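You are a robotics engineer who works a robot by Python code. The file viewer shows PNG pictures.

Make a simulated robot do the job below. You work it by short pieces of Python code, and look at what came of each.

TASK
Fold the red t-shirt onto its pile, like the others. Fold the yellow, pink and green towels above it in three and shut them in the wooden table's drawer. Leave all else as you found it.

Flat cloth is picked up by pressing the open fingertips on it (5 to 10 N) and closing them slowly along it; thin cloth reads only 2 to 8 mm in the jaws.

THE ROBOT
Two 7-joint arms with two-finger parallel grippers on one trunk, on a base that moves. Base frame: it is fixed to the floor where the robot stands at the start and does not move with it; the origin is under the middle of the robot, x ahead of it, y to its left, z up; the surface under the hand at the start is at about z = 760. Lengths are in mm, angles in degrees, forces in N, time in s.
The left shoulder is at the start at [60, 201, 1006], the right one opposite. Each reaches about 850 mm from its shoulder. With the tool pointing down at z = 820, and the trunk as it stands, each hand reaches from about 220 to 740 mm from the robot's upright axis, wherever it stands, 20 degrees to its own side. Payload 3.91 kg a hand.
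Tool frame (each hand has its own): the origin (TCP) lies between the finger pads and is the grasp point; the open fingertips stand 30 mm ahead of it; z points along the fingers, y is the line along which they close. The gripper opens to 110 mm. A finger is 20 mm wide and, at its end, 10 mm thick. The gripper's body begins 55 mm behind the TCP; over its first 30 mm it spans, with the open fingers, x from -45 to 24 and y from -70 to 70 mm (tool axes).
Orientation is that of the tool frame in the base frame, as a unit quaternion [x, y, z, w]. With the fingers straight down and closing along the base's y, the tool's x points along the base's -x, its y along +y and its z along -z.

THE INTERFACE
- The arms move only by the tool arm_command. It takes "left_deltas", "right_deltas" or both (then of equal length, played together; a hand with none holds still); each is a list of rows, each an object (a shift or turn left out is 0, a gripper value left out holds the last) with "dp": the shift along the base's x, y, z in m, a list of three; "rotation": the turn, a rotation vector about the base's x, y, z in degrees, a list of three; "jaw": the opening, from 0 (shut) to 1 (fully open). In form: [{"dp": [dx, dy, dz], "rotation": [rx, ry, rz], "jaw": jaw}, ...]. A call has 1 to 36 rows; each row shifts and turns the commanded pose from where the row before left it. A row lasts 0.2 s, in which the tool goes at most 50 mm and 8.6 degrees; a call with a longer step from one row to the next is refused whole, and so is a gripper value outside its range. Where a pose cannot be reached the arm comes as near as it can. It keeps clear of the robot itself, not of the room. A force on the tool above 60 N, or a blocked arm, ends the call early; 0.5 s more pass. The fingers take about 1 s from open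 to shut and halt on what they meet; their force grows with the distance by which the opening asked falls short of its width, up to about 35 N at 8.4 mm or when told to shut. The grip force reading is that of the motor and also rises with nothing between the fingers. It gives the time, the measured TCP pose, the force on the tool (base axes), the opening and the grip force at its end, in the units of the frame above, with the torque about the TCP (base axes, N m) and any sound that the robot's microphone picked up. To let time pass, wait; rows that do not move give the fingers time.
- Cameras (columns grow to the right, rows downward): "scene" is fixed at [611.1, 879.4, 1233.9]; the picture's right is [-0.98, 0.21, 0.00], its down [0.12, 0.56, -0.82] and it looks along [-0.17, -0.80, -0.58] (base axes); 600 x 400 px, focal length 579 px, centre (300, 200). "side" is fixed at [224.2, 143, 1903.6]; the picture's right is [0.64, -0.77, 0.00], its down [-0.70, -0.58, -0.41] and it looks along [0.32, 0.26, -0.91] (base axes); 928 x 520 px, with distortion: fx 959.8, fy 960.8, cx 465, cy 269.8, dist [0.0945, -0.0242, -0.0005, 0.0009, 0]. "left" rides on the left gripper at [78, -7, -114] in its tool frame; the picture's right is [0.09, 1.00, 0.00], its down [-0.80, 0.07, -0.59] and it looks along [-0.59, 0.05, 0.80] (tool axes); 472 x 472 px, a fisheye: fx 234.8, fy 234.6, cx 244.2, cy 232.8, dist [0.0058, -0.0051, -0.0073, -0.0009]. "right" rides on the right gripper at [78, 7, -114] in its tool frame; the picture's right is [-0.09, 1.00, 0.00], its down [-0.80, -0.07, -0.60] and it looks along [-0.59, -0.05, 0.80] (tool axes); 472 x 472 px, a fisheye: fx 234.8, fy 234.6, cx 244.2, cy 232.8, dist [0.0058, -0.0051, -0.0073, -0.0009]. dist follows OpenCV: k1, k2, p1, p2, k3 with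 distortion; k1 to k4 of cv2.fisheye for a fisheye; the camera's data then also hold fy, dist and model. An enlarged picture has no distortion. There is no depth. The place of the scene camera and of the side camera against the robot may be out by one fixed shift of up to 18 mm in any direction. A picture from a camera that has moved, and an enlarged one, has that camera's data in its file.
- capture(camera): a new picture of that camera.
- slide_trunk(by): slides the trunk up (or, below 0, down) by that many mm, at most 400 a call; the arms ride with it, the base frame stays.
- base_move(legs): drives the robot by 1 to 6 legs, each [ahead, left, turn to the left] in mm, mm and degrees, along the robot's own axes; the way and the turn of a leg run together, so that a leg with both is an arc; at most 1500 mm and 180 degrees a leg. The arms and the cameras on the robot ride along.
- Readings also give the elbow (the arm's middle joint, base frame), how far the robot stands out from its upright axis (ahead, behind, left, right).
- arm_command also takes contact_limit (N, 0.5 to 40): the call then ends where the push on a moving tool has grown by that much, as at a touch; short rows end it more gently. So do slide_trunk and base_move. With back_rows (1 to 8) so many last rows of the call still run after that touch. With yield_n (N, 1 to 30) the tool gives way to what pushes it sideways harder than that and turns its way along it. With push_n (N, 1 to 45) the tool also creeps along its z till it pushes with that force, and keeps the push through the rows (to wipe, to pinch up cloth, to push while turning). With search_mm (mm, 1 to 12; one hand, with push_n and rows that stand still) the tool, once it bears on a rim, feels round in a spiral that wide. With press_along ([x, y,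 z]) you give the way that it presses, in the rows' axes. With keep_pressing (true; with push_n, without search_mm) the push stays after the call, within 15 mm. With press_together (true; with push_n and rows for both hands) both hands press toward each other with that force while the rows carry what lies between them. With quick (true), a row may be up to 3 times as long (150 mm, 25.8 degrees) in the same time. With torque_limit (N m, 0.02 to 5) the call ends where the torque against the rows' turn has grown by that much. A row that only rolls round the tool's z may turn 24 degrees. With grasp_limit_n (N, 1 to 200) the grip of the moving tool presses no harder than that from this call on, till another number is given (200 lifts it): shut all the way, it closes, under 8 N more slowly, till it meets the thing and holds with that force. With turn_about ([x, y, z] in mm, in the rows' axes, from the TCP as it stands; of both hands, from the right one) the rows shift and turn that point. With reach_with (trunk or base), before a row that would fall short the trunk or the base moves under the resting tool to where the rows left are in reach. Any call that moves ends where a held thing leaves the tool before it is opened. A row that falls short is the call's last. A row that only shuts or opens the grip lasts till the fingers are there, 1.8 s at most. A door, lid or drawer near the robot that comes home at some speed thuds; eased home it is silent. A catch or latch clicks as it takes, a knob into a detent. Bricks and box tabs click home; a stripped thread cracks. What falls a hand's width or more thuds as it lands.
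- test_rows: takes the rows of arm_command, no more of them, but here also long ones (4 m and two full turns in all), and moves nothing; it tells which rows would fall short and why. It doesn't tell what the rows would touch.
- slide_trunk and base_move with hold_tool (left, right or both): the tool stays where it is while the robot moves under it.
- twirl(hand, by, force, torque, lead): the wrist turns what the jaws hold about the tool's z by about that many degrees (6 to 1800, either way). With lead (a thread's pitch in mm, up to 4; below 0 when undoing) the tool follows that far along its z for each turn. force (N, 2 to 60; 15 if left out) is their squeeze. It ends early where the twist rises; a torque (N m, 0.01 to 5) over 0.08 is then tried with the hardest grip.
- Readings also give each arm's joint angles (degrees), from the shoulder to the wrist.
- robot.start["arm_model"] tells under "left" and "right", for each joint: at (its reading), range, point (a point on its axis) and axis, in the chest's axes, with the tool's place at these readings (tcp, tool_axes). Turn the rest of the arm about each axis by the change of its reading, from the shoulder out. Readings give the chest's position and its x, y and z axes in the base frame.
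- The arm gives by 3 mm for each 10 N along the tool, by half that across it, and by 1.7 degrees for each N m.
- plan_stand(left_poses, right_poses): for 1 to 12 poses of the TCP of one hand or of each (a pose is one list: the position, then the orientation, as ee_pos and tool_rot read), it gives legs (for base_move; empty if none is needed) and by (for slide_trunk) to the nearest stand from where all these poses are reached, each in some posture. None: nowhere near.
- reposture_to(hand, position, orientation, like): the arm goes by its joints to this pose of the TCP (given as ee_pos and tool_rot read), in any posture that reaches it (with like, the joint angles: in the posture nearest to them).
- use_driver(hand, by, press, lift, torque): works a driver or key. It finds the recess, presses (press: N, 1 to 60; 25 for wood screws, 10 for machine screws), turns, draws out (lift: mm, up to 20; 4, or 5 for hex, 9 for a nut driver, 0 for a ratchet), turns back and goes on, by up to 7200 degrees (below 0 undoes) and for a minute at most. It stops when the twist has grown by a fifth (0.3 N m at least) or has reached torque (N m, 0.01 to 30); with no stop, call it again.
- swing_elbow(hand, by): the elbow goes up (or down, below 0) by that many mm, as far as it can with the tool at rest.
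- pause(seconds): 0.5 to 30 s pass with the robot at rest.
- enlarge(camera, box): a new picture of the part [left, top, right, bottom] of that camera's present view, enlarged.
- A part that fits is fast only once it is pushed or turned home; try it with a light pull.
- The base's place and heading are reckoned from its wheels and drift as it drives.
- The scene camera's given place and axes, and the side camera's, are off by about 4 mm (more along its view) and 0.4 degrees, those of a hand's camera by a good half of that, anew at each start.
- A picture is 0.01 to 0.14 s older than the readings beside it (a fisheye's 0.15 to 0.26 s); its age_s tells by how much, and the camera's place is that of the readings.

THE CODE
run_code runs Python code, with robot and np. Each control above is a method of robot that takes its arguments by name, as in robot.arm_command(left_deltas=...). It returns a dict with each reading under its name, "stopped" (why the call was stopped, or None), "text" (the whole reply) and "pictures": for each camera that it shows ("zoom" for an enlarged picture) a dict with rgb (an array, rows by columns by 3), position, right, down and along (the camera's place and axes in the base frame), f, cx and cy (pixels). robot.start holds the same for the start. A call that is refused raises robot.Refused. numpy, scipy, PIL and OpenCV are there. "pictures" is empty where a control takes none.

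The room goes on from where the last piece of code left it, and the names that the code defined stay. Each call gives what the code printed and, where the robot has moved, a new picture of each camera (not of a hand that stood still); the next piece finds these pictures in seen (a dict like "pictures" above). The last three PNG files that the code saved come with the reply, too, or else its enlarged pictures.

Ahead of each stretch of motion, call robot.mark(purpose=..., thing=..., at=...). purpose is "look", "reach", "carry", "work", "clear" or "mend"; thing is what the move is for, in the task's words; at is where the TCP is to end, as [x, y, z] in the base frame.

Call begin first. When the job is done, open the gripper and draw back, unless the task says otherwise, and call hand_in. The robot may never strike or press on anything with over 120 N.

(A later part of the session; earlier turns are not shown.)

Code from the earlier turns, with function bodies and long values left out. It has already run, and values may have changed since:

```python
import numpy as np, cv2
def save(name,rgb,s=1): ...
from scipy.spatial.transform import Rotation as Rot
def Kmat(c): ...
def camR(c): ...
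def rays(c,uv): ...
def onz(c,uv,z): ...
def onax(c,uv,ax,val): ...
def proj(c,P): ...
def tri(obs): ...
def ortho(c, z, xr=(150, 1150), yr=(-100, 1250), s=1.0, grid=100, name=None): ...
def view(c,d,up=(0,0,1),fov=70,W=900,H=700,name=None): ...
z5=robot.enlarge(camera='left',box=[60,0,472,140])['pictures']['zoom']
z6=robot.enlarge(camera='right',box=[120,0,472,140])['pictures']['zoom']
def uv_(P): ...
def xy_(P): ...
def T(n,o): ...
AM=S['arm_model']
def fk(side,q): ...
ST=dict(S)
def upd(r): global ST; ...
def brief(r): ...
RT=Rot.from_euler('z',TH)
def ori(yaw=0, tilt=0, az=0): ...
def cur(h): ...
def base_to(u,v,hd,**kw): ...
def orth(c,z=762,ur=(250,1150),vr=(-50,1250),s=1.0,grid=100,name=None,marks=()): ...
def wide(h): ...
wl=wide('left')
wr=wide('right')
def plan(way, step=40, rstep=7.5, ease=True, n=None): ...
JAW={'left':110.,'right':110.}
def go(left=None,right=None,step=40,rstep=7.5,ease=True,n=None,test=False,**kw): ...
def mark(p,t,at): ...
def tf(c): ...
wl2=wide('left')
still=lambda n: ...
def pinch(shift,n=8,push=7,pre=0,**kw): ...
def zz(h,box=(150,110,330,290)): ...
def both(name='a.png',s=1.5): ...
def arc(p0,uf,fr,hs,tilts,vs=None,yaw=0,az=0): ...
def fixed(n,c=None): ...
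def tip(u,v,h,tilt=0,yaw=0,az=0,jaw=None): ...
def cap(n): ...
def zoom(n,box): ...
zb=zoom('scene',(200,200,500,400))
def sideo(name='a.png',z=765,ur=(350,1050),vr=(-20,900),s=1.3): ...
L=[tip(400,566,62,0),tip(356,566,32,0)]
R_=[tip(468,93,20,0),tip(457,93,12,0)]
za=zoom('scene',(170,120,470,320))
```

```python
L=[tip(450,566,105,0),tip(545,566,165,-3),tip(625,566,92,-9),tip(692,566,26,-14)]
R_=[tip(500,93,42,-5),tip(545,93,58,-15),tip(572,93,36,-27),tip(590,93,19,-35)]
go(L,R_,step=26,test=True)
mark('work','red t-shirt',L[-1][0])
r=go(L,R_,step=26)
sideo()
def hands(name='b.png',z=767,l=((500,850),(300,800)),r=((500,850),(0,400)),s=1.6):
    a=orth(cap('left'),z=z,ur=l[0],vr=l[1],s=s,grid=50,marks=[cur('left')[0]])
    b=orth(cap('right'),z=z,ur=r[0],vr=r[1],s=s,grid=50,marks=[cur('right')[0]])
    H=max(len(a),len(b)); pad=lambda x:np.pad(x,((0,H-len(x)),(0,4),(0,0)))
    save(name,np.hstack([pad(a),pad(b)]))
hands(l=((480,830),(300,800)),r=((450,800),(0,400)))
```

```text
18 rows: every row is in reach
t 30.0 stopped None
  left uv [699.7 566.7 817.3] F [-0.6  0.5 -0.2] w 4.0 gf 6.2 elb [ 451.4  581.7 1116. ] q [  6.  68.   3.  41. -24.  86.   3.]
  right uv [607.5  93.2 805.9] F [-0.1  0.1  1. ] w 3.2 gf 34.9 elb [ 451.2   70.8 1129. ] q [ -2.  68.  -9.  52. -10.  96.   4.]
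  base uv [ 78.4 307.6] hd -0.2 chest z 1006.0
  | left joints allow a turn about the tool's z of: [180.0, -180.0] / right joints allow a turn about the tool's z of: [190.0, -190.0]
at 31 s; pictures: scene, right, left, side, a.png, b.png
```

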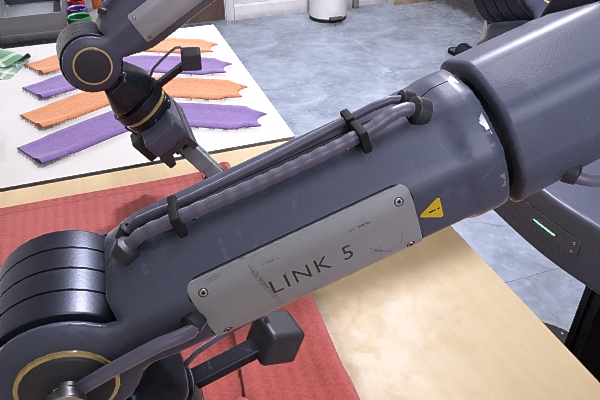

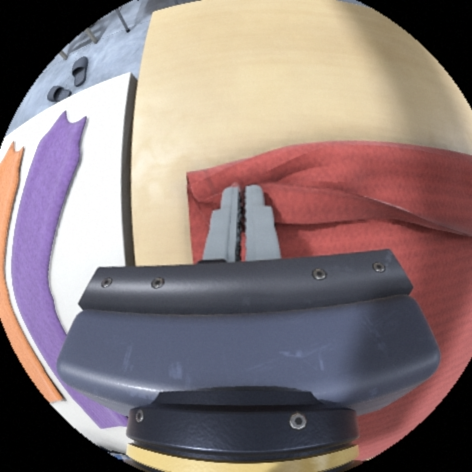

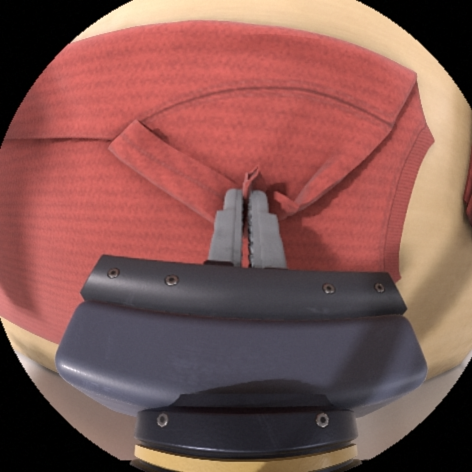

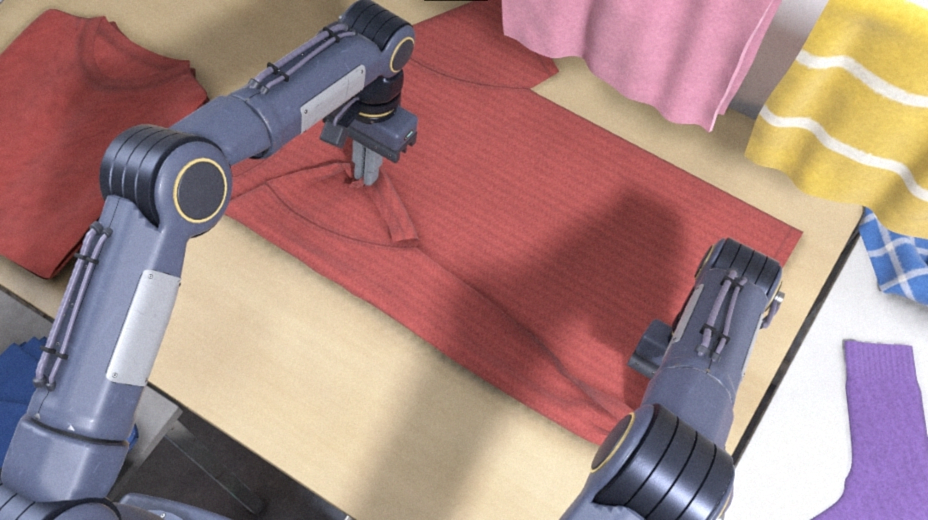

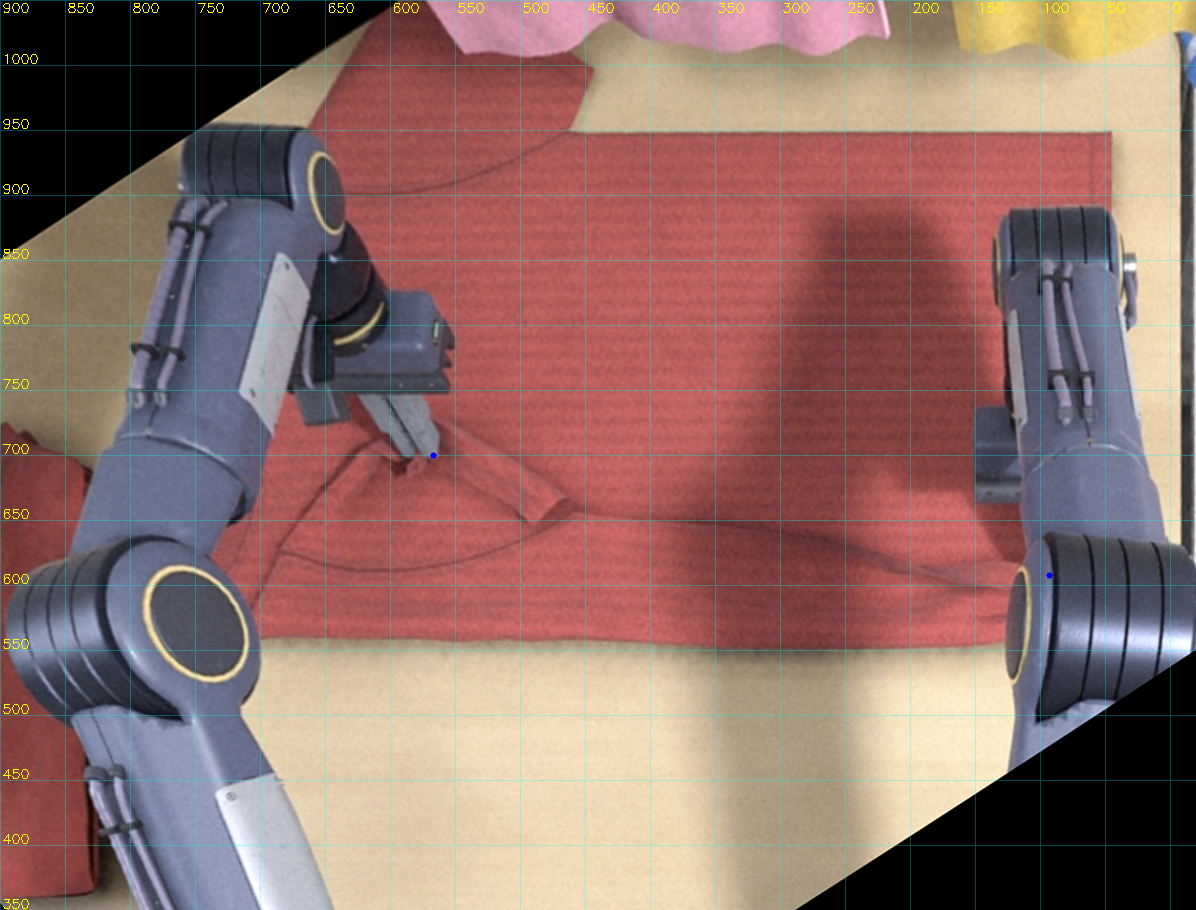

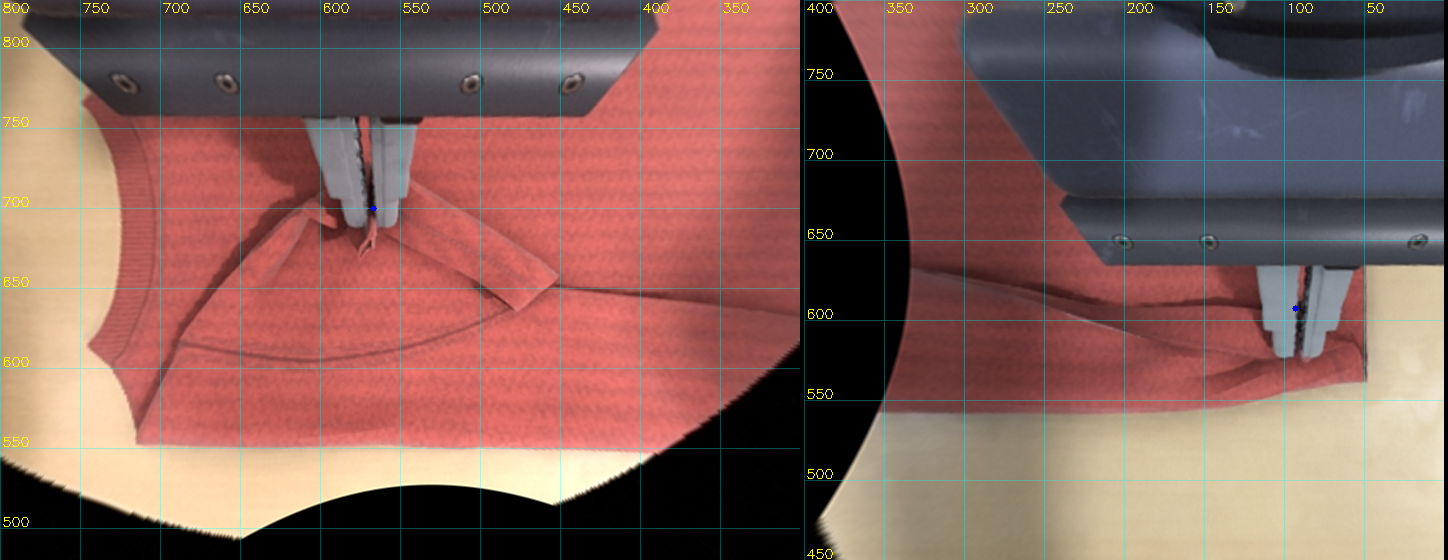

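```python
mark('clear','red t-shirt',tip(730,566,60,5)[0])
L=[tip(696,566,26,-14,jaw=36),tip(722,566,34,-6,jaw=40),tip(745,560,70,12,jaw=40)]
R_=[tip(594,90,19,-35,jaw=36),tip(625,88,24,-25,jaw=40),tip(680,88,70,5,jaw=40)]
r=brief(robot.arm_command(left_deltas=[{'jaw':36/110}],right_deltas=[{'jaw':36/110}])); JAW.update(left=36.,right=36.)
both('c.png')
r=go(L[1:],R_[1:],step=25)
sideo()
hands(l=((480,830),(300,800)),r=((450,800),(0,400)))
```

```text
t 31.6 stopped None
  left uv [699.1 565.9 817. ] F [-0.5  0.6  0.2] w 36.0 gf 0.1 elb [ 450.4  581.8 1117. ] q [  6.  67.   3.  41. -24.  86.   3.]
  right uv [607.7  93.7 806.1] F [0.  0.  0.3] w 36.2 gf 0.1 elb [ 451.3   71.8 1129. ] q [ -2.  68.  -9.  52. -10.  96.   4.]
  base uv [ 78.4 307.6] hd -0.2 chest z 1006.0
  | left joints allow a turn about the tool's z of: [180.0, -180.0] / right joints allow a turn about the tool's z of: [190.0, -190.0]
t 33.6 stopped None
  left uv [739.  559.8 861.4] F [ 0.7 -0.6 -0.1] w 40.0 gf 0.2 elb [ 410.   597.9 1188. ] q [  5.  53.   3.  61. -27.  54.   8.]
  right uv [676.7  87.3 861.8] F [ 0.1  0.3 -0.1] w 40.2 gf 0.0 elb [ 388.7   54.4 1227. ] q [ -6.  48. -10.  74. -15.  54.   7.]
  base uv [ 78.4 307.6] hd -0.2 chest z 1005.9
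  | left joints allow a turn about the tool's z of: [190.0, -200.0] / right joints allow a turn about the tool's z of: [200.0, -200.0]
at 34 s; pictures: scene, right, left, side, c.png, a.png, b.png
```

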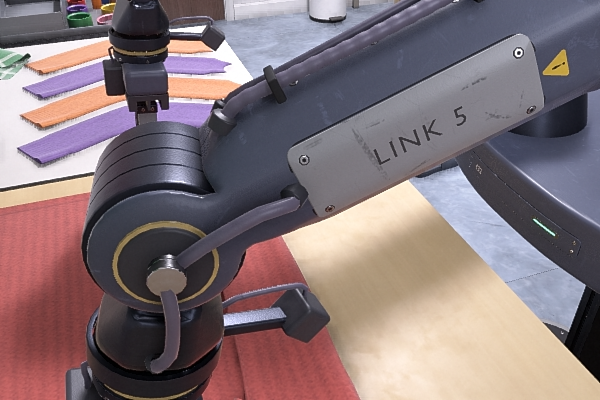

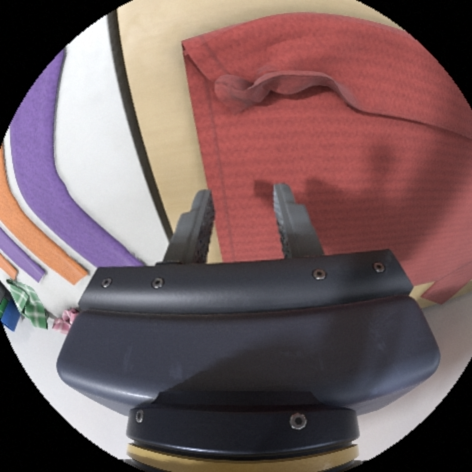

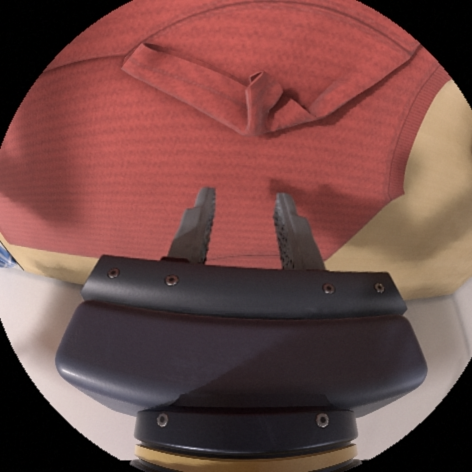

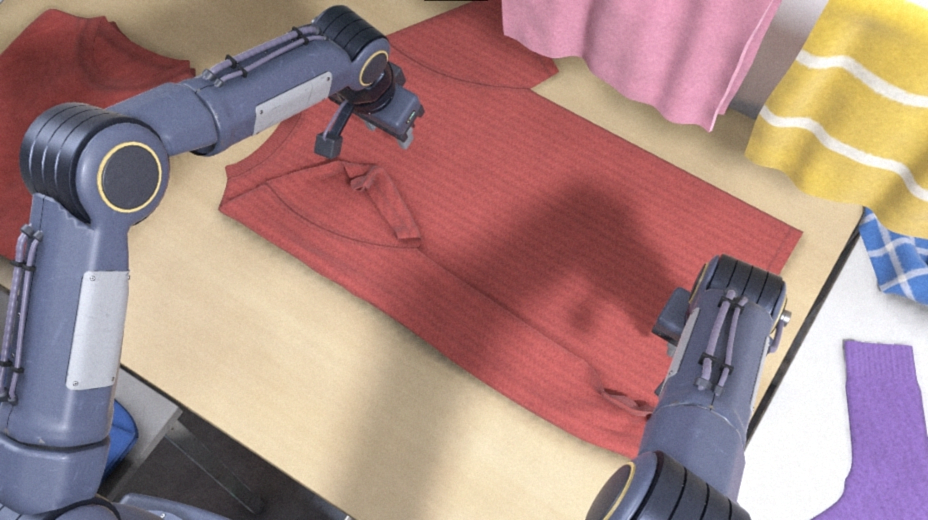

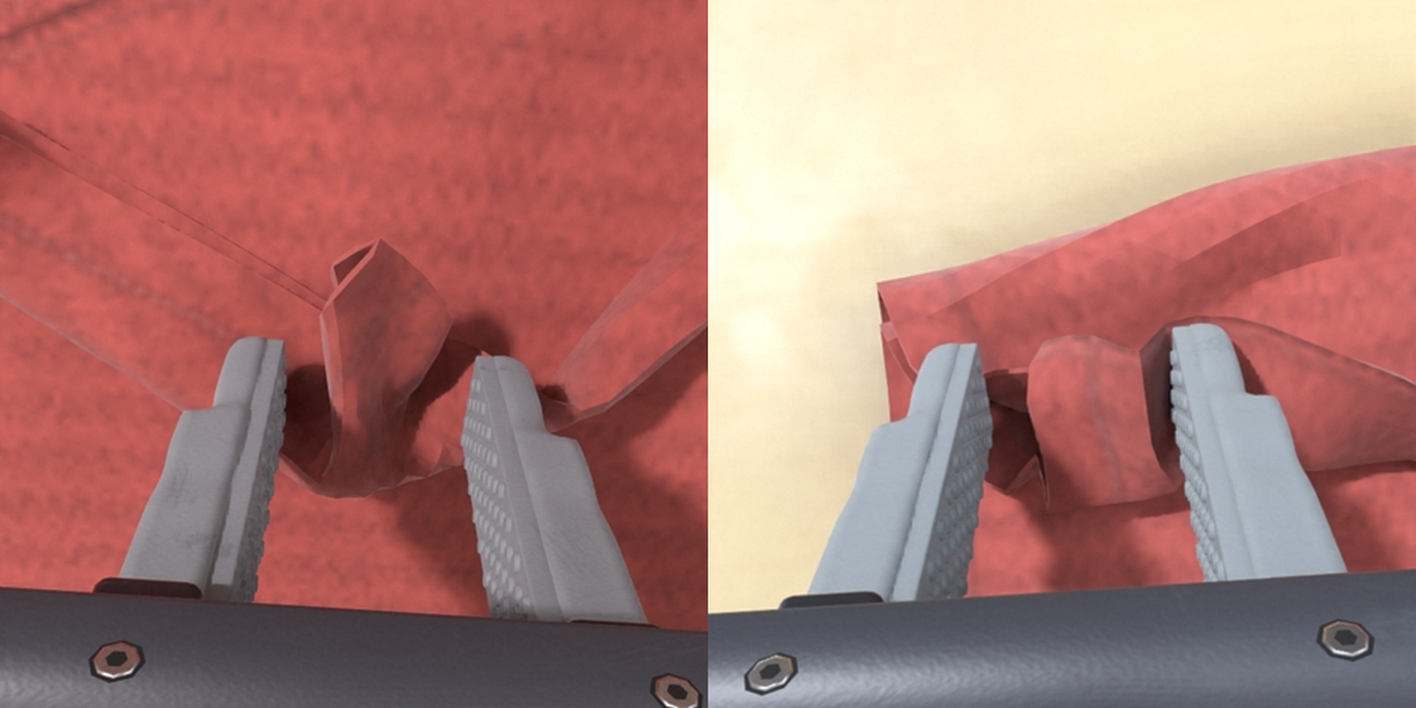

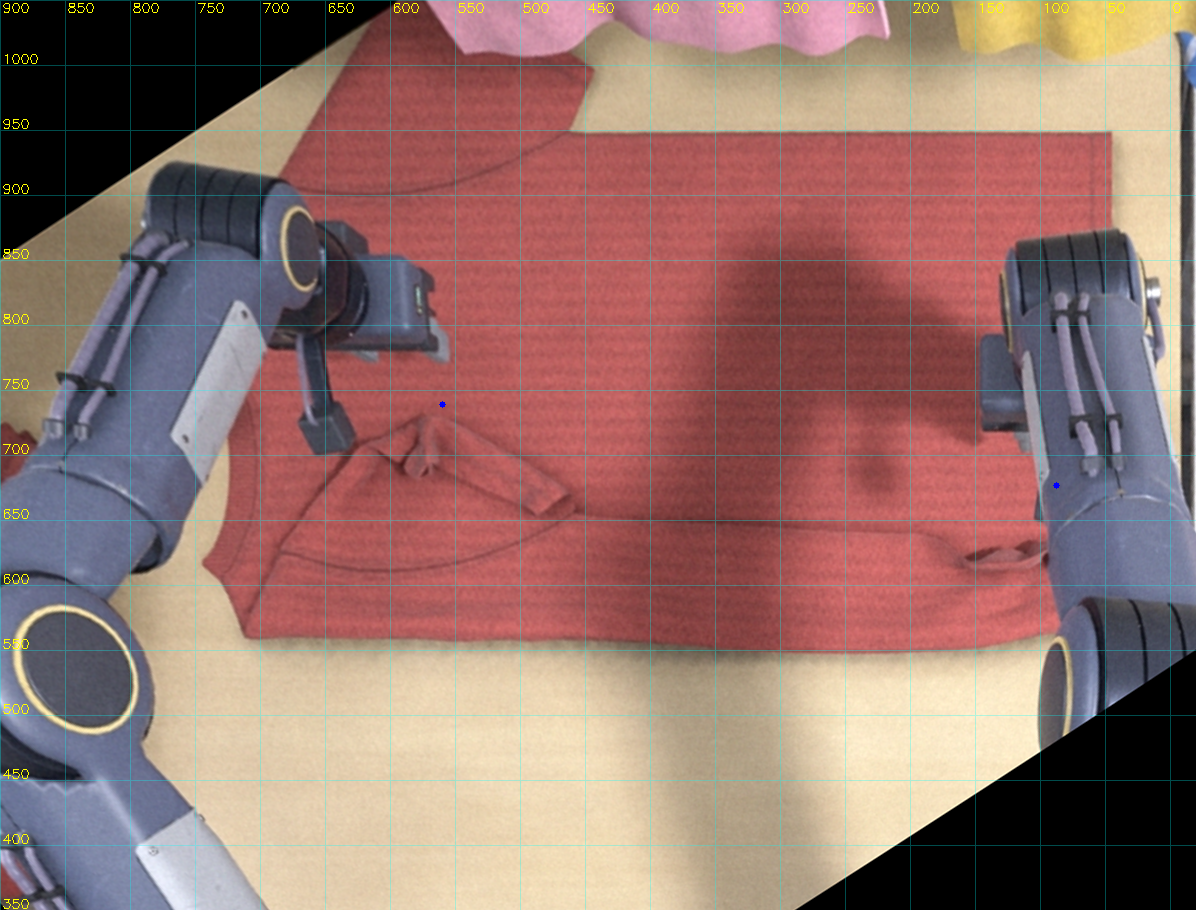

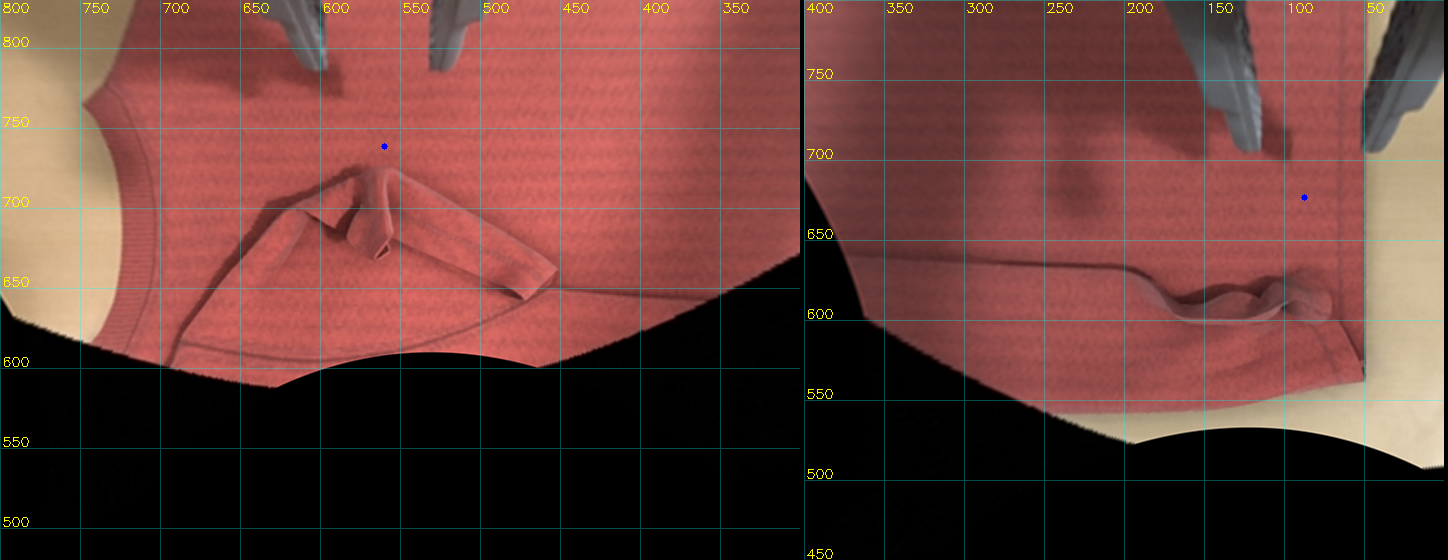

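```python
mark('work','red t-shirt',tip(790,572,8,15)[0])
L=[tip(680,566,48,10,jaw=20),tip(643,566,26,10,jaw=14),tip(650,566,8,10,jaw=14),tip(720,569,7.5,12),tip(785,572,7,17)]
R_=[tip(615,112,50,5,jaw=28),tip(577,120,30,5,jaw=24),tip(583,118,11,5),tip(625,102,8,5),tip(668,88,7,8)]
go(L,R_,step=20,test=True)
r=go(L,R_,step=20)
sideo()
hands(l=((520,870),(300,800)),r=((480,830),(0,400)))
```

```text
15 rows: every row is in reach
t 37.1 stopped None
  left uv [776.1 572.3 798.3] F [ 0.5 -0.5  0.5] w 14.0 gf 0.0 elb [ 436.6  600.6 1138. ] q [  8.  62.   4.  55. -29.  46.   7.]
  right uv [664.   88.7 799.5] F [-0.2  0.1  0. ] w 23.2 gf 0.1 elb [ 401.7   54.8 1211. ] q [ -5.  52. -11.  81. -17.  41.   9.]
  base uv [ 78.4 307.6] hd -0.2 chest z 1005.4
  | left joints allow a turn about the tool's z of: [190.0, -190.0] / right joints allow a turn about the tool's z of: [210.0, -210.0]
at 37 s; pictures: scene, right, left, side, a.png, b.png
```

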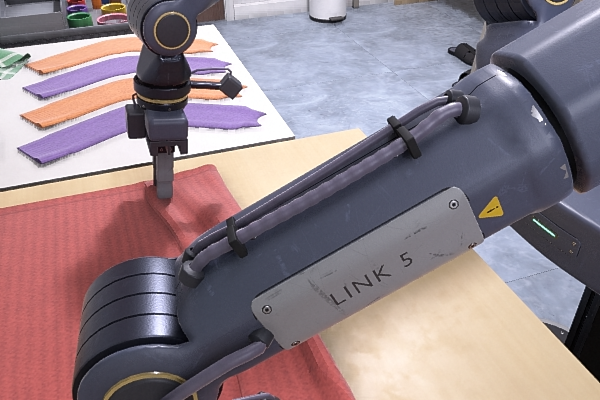

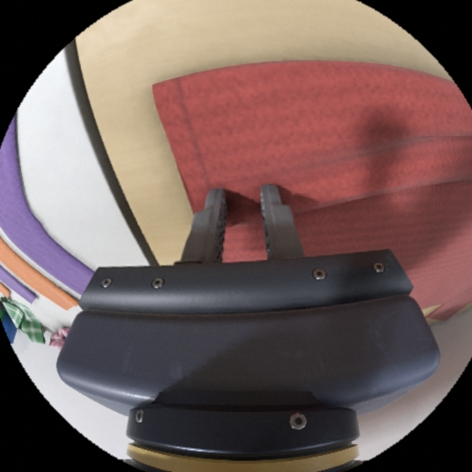

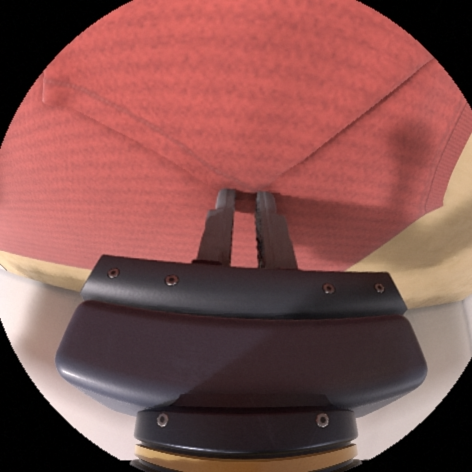

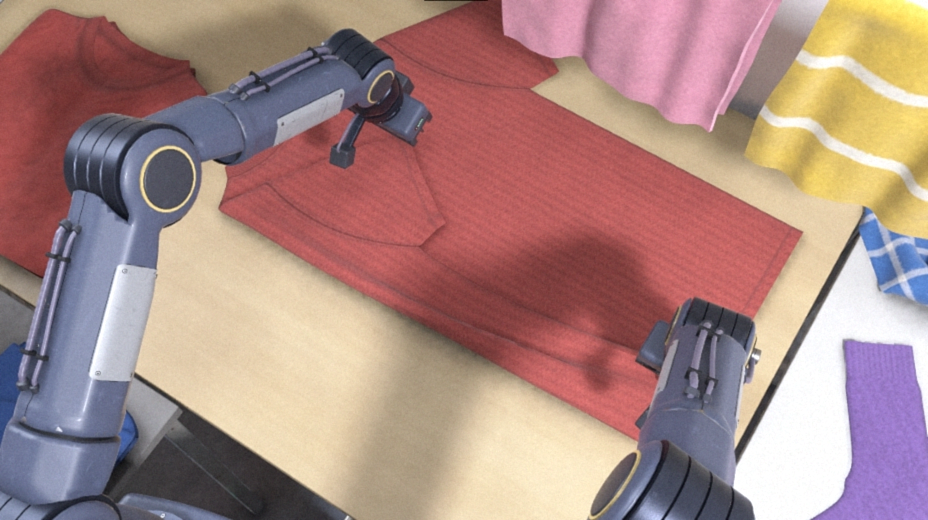

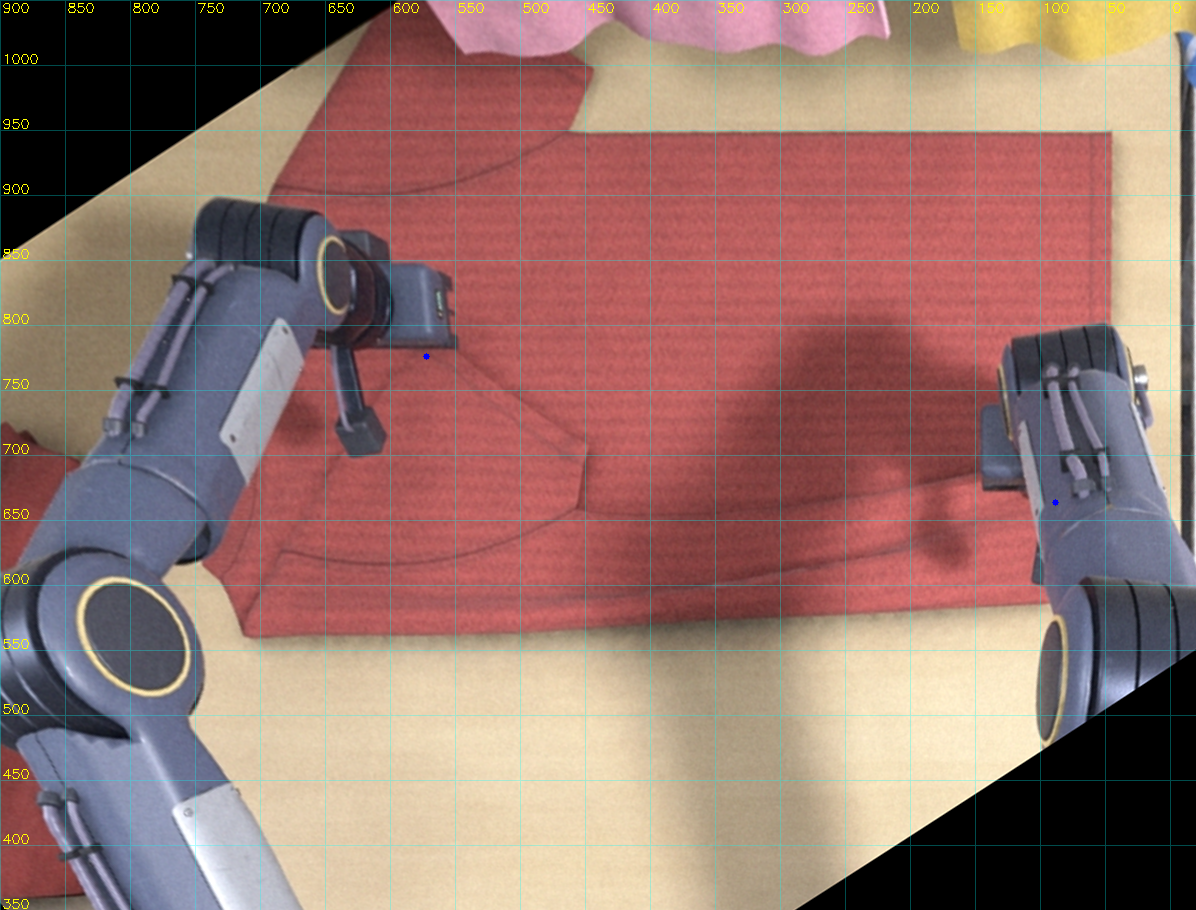

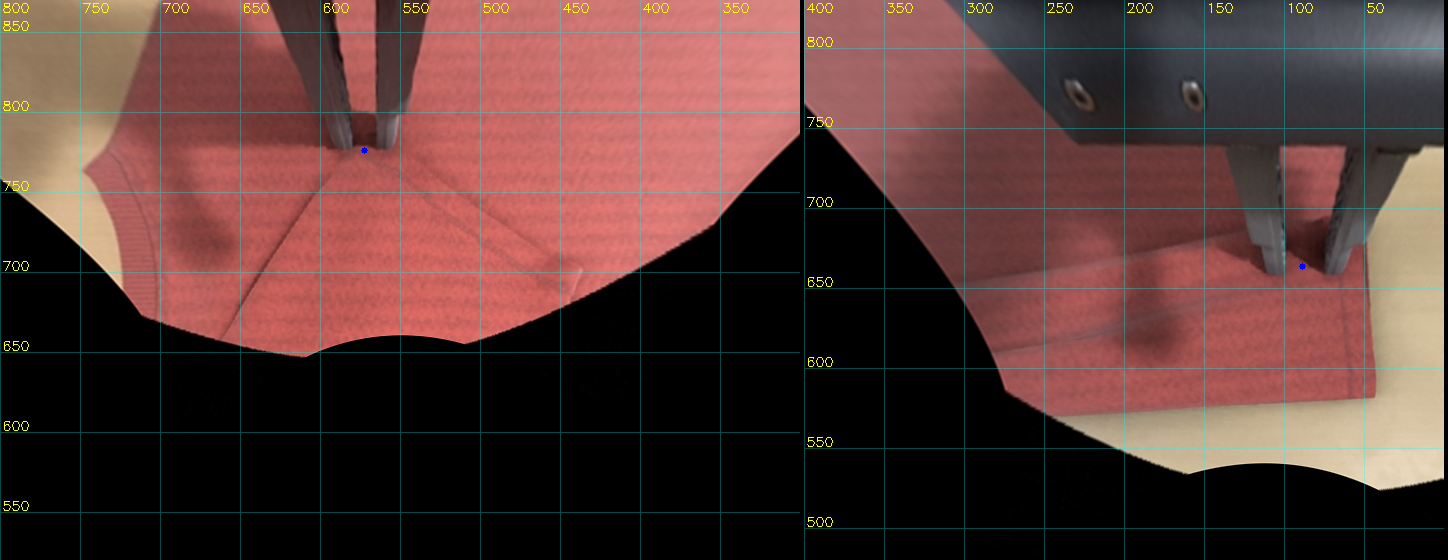

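```python
za=zoom('scene',(110,140,290,260)); zb=zoom('right',(120,30,472,260))
save('a.png',za['rgb'],1.7); save('b.png',zb['rgb'],2)
```

```text
at 37 s; pictures: a.png, b.png
```

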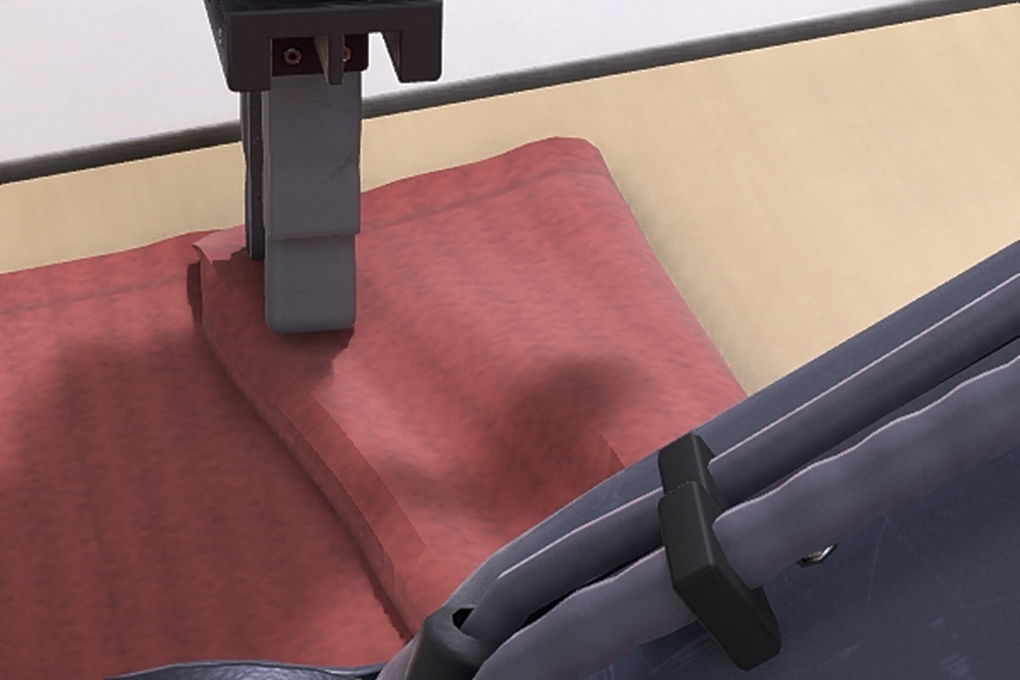

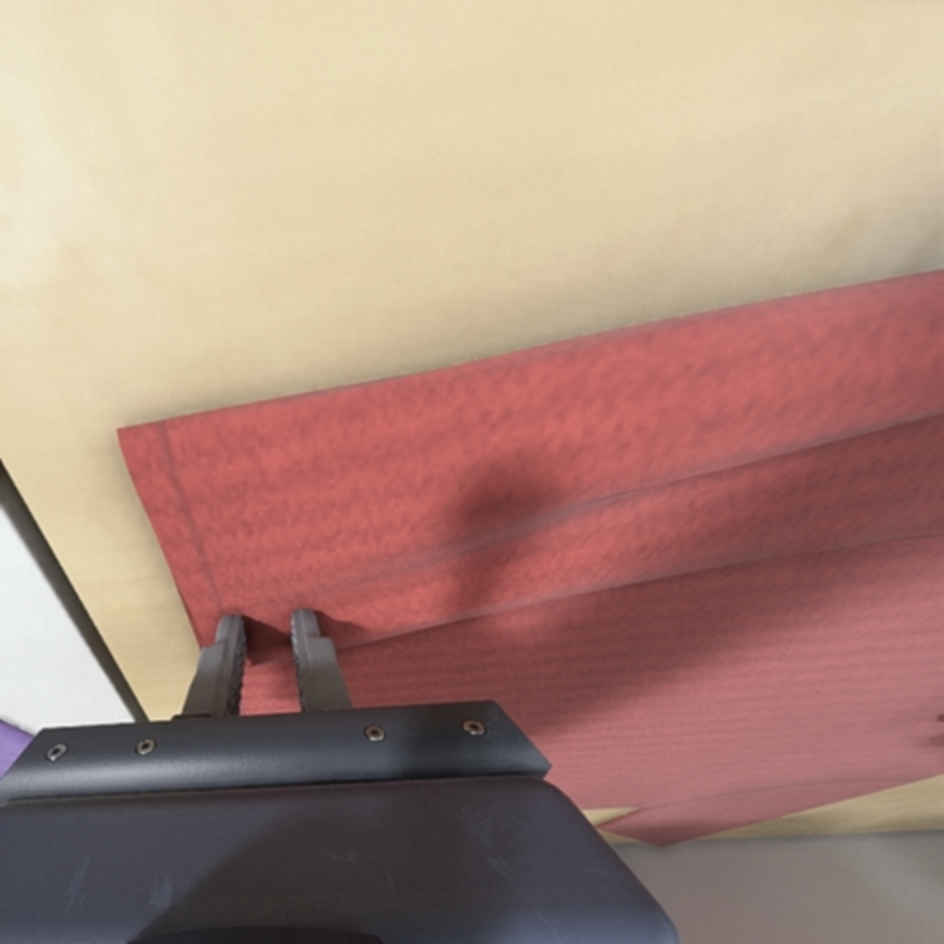

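```python
mark('mend','red t-shirt',tip(628,88,5.5,5)[0])
r=go(None,[tip(664,88,5.5,7),tip(628,88,5.5,4)],step=8)
za=zoom('scene',(110,140,290,260)); save('c.png',za['rgb'],1.4)
sideo()
orth(cap('right'),z=767,ur=(480,780),vr=(0,450),s=2,grid=50,name='b.png');
```

```text
t 38.9 stopped None
  left uv [776.  572.3 798.3] F [ 0.7 -0.4  0.5] w 14.0 gf 0.0 elb [ 436.6  600.6 1138. ] q [  8.  62.   4.  55. -29.  46.   7.]
  right uv [625.8  87.7 798.2] F [0.5 0.  0.2] w 23.2 gf 0.0 elb [ 390.4   52.1 1225. ] q [ -6.  49. -12.  87. -17.  41.  10.]
  base uv [ 78.4 307.6] hd -0.2 chest z 1005.4
  | right joints allow a turn about the tool's z of: [210.0, -210.0]
at 39 s; pictures: scene, right, side, c.png, a.png, b.png
```

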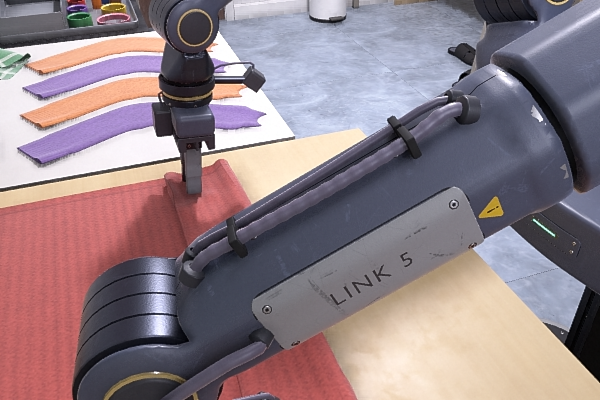

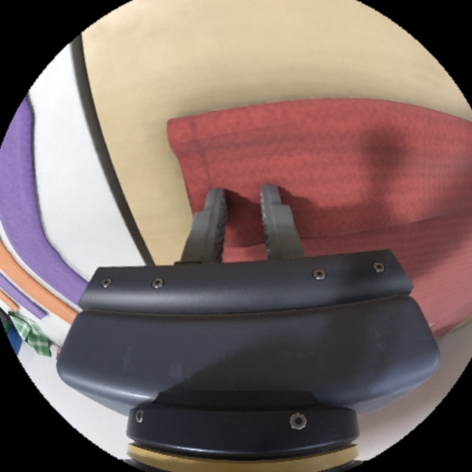

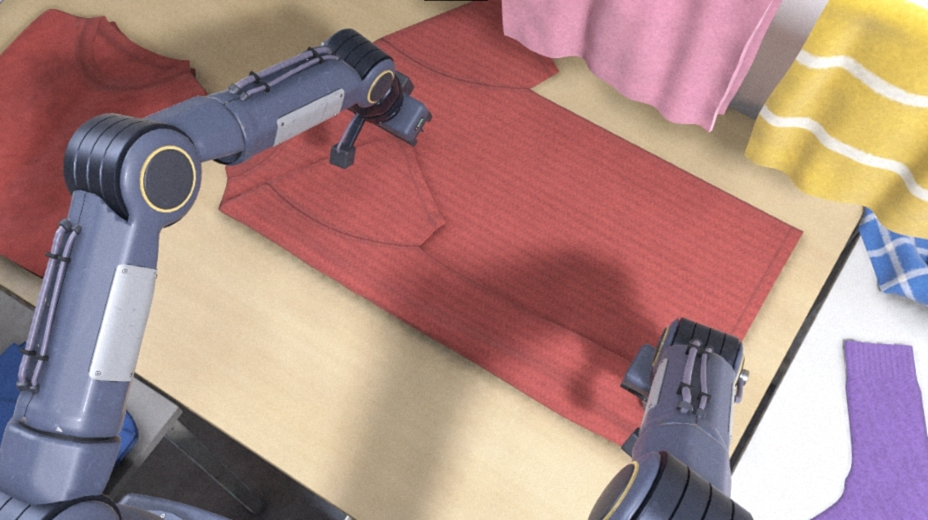

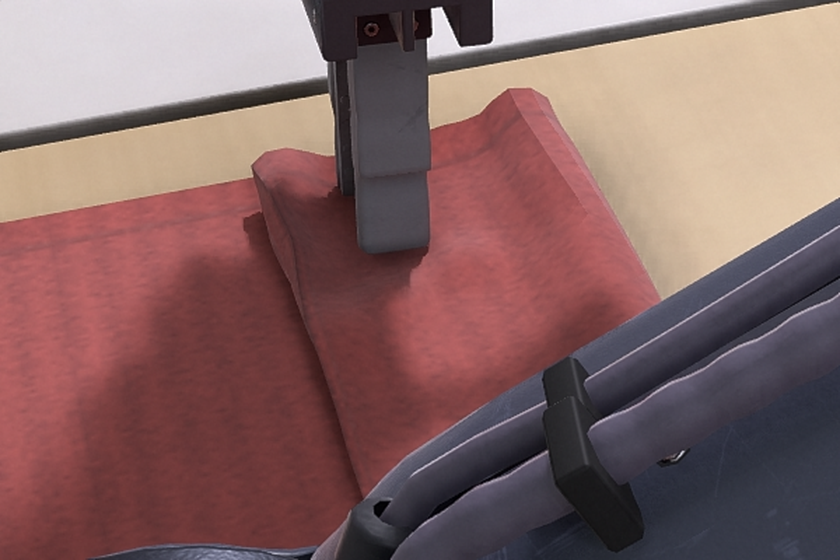

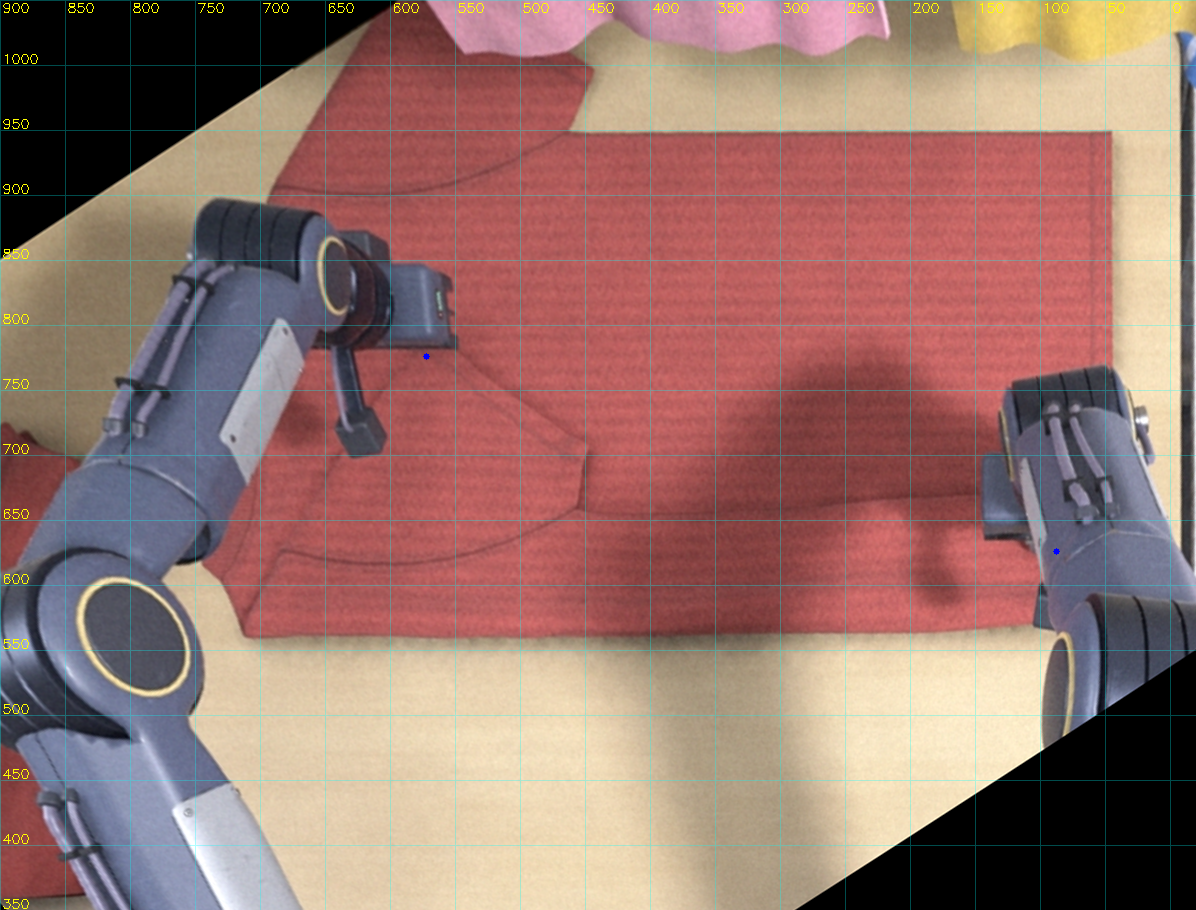

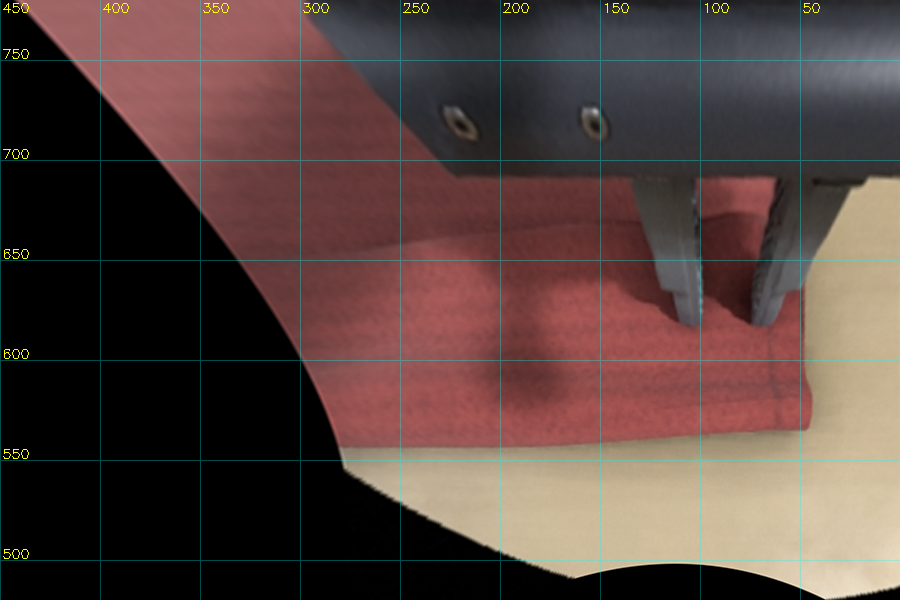

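```python
print('green R corner',onax(tf(wl),np.array([(135,770),(195,778),(93,738),(100,755)])/1.7,0,800))
print('green L corner',onax(tf(z5),np.array([(1048,1127),(895,1128)])/2.5,0,807))
print('yellow',onax(tf(wr),np.array([(1034,709),(835,707),(812,728)])/1.7-[472,0],0,800))
from scipy.optimize import least_squares
def chestT(u,v,hd,z): return np.array([u,v,z]),Rot.from_euler('z',hd,degrees=True).as_matrix()
def ik(h,pose,stand,q0=None,up=1.0):
    p,R=pose[0],(RT.inv()*pose[1]).as_matrix(); c,Rc=chestT(*stand); pl=Rc.T@(np.array(p)-c); Rl=Rc.T@R
    q0=np.array(q0 if q0 is not None else ST[h+'_joint angles'],float); rg=np.array(AM[h]['range'])
    def f(q):
        t,Rt,pts,_=fk(h,q); return np.r_[t-pl,200*Rot.from_matrix(Rt@Rl.T).as_rotvec(),0.02*up*(q-q0)]
    s=least_squares(f,np.clip(q0,rg[:,0]+1,rg[:,1]-1),bounds=(rg[:,0]+.5,rg[:,1]-.5))
    t,Rt,pts,_=fk(h,s.x); W=pts@Rc.T+c
    return s.x,np.linalg.norm(s.fun[:6]),W
def chk(h,poses,stand,q0=None):
    for p in poses:
        q0,e,W=ik(h,p,stand,q0); print(h,np.array(p[0]),'err %.1f'%e,'q',np.round(q0),'elb',W[3],'wr',W[5])
    return q0
chk('left',[tip(1055,569,25,35),tip(1055,569,6,35),tip(940,569,110,38),tip(840,569,165,42),tip(690,569,28,48)],(250,308,0,1076))
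chk('right',[tip(941,78,25,35),tip(941,78,6,35),tip(845,93,58,42),tip(800,93,22,48)],(250,308,0,1076))
wl3=wide('left'); save('a.png',wl3['rgb'],2.2)
```

```text
green R corner [[ 800.   484.3 1095. ]
 [ 800.   547.4 1099.8]
 [ 800.   423.2 1078. ]
 [ 800.   441.1 1087.1]]
green L corner [[ 807.   725.4 1102.6]
 [ 807.   606.2 1103.4]]
yellow [[ 800.   143.7 1077.8]
 [ 800.   -87.8 1078.7]
 [ 800.   -94.3 1090.3]]
left [1037.8  569.   812. ] err 0.0 q [ 10.  80.   5.  34. -30.  30.   4.] elb [ 636.9  580.6 1110.2] wr [920.2 569.  979.9]
left [1037.8  569.   793. ] err 0.0 q [ 10.  83.   5.  32. -30.  30.   4.] elb [ 638.5  578.9 1094.7] wr [920.2 569.  960.9]
left [921.5 569.  896. ] err 0.0 q [ -0.  51. -12.  82. -27.   8.  14.] elb [ 572.2  579.9 1275.4] wr [ 795.3  569.  1057.6]
left [819.9 569.  949.7] err 0.0 q [-13.  35. -26. 109. -23.  -5.  13.] elb [ 496.5  562.3 1352.2] wr [ 682.8  569.  1102. ]
left [667.7 569.  810.5] err 0.0 q [ -1.  57. -28. 135. -15. -62.   1.] elb [ 593.1  564.9 1249.8] wr [515.4 569.  947.6]
right [923.8  78.  812. ] err 0.0 q [ -4.  64. -18.  77. -17.   4.  11.] elb [ 611.    73.9 1223.3] wr [806.2  78.  979.9]
right [923.8  78.  793. ] err 0.0 q [ -3.  66. -18.  76. -17.   2.  12.] elb [ 617.5   75.6 1209.5] wr [806.2  78.  960.9]
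right [824.9  93.  842.7] err 0.0 q [-16.  55. -28. 107.  -8. -21.   9.] elb [ 573.9  109.9 1285.1] wr [687.8  93.  995.1]
right [777.7  93.  804.5] err 0.0 q [-14.  62. -29. 116.  -5. -43.   7.] elb [ 597.1  120.  1251.3] wr [625.4  93.  941.7]
at 39 s; pictures: a.png
```

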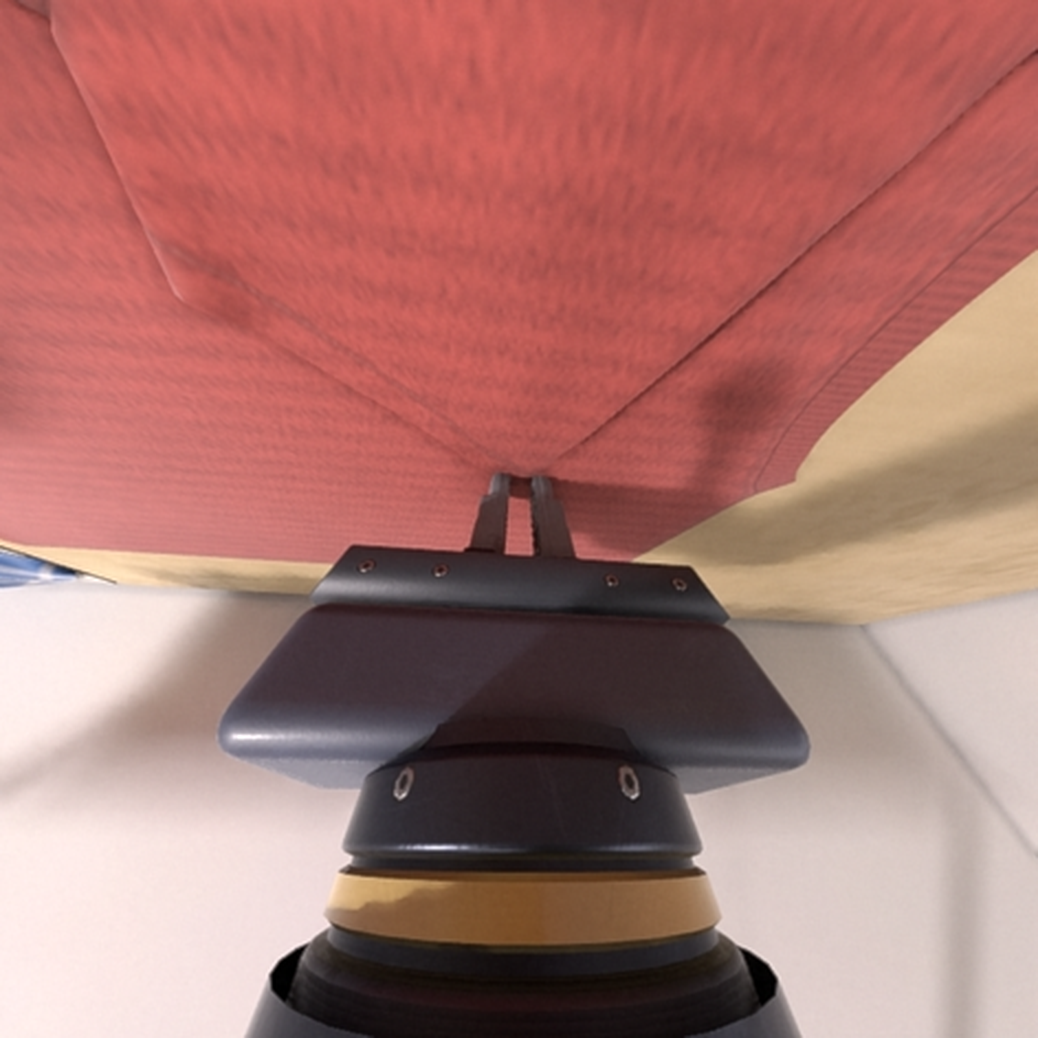

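```python
print('wood leg foot',onz(tf(wl2),np.array([(355,368),(357,374),(340,366)])/2.2,0))
print('grey leg foot',onz(tf(z5),np.array([(690,380),(692,370)])/2.5,0))
a=orth(wl2,z=0,ur=(-100,900),vr=(-300,1000),s=1.0,name='a.png')
b=orth(z6,z=0,ur=(-100,1000),vr=(-700,600),s=1.0,name='b.png')
```

```text
wood leg foot [[392.2  24.6   0. ]
 [409.4  25.8   0. ]
 [390.6 -23.3   0. ]]
grey leg foot [[320.2 680.1  -0. ]
 [297.  681.7   0. ]]
at 39 s; pictures: a.png, b.png
```

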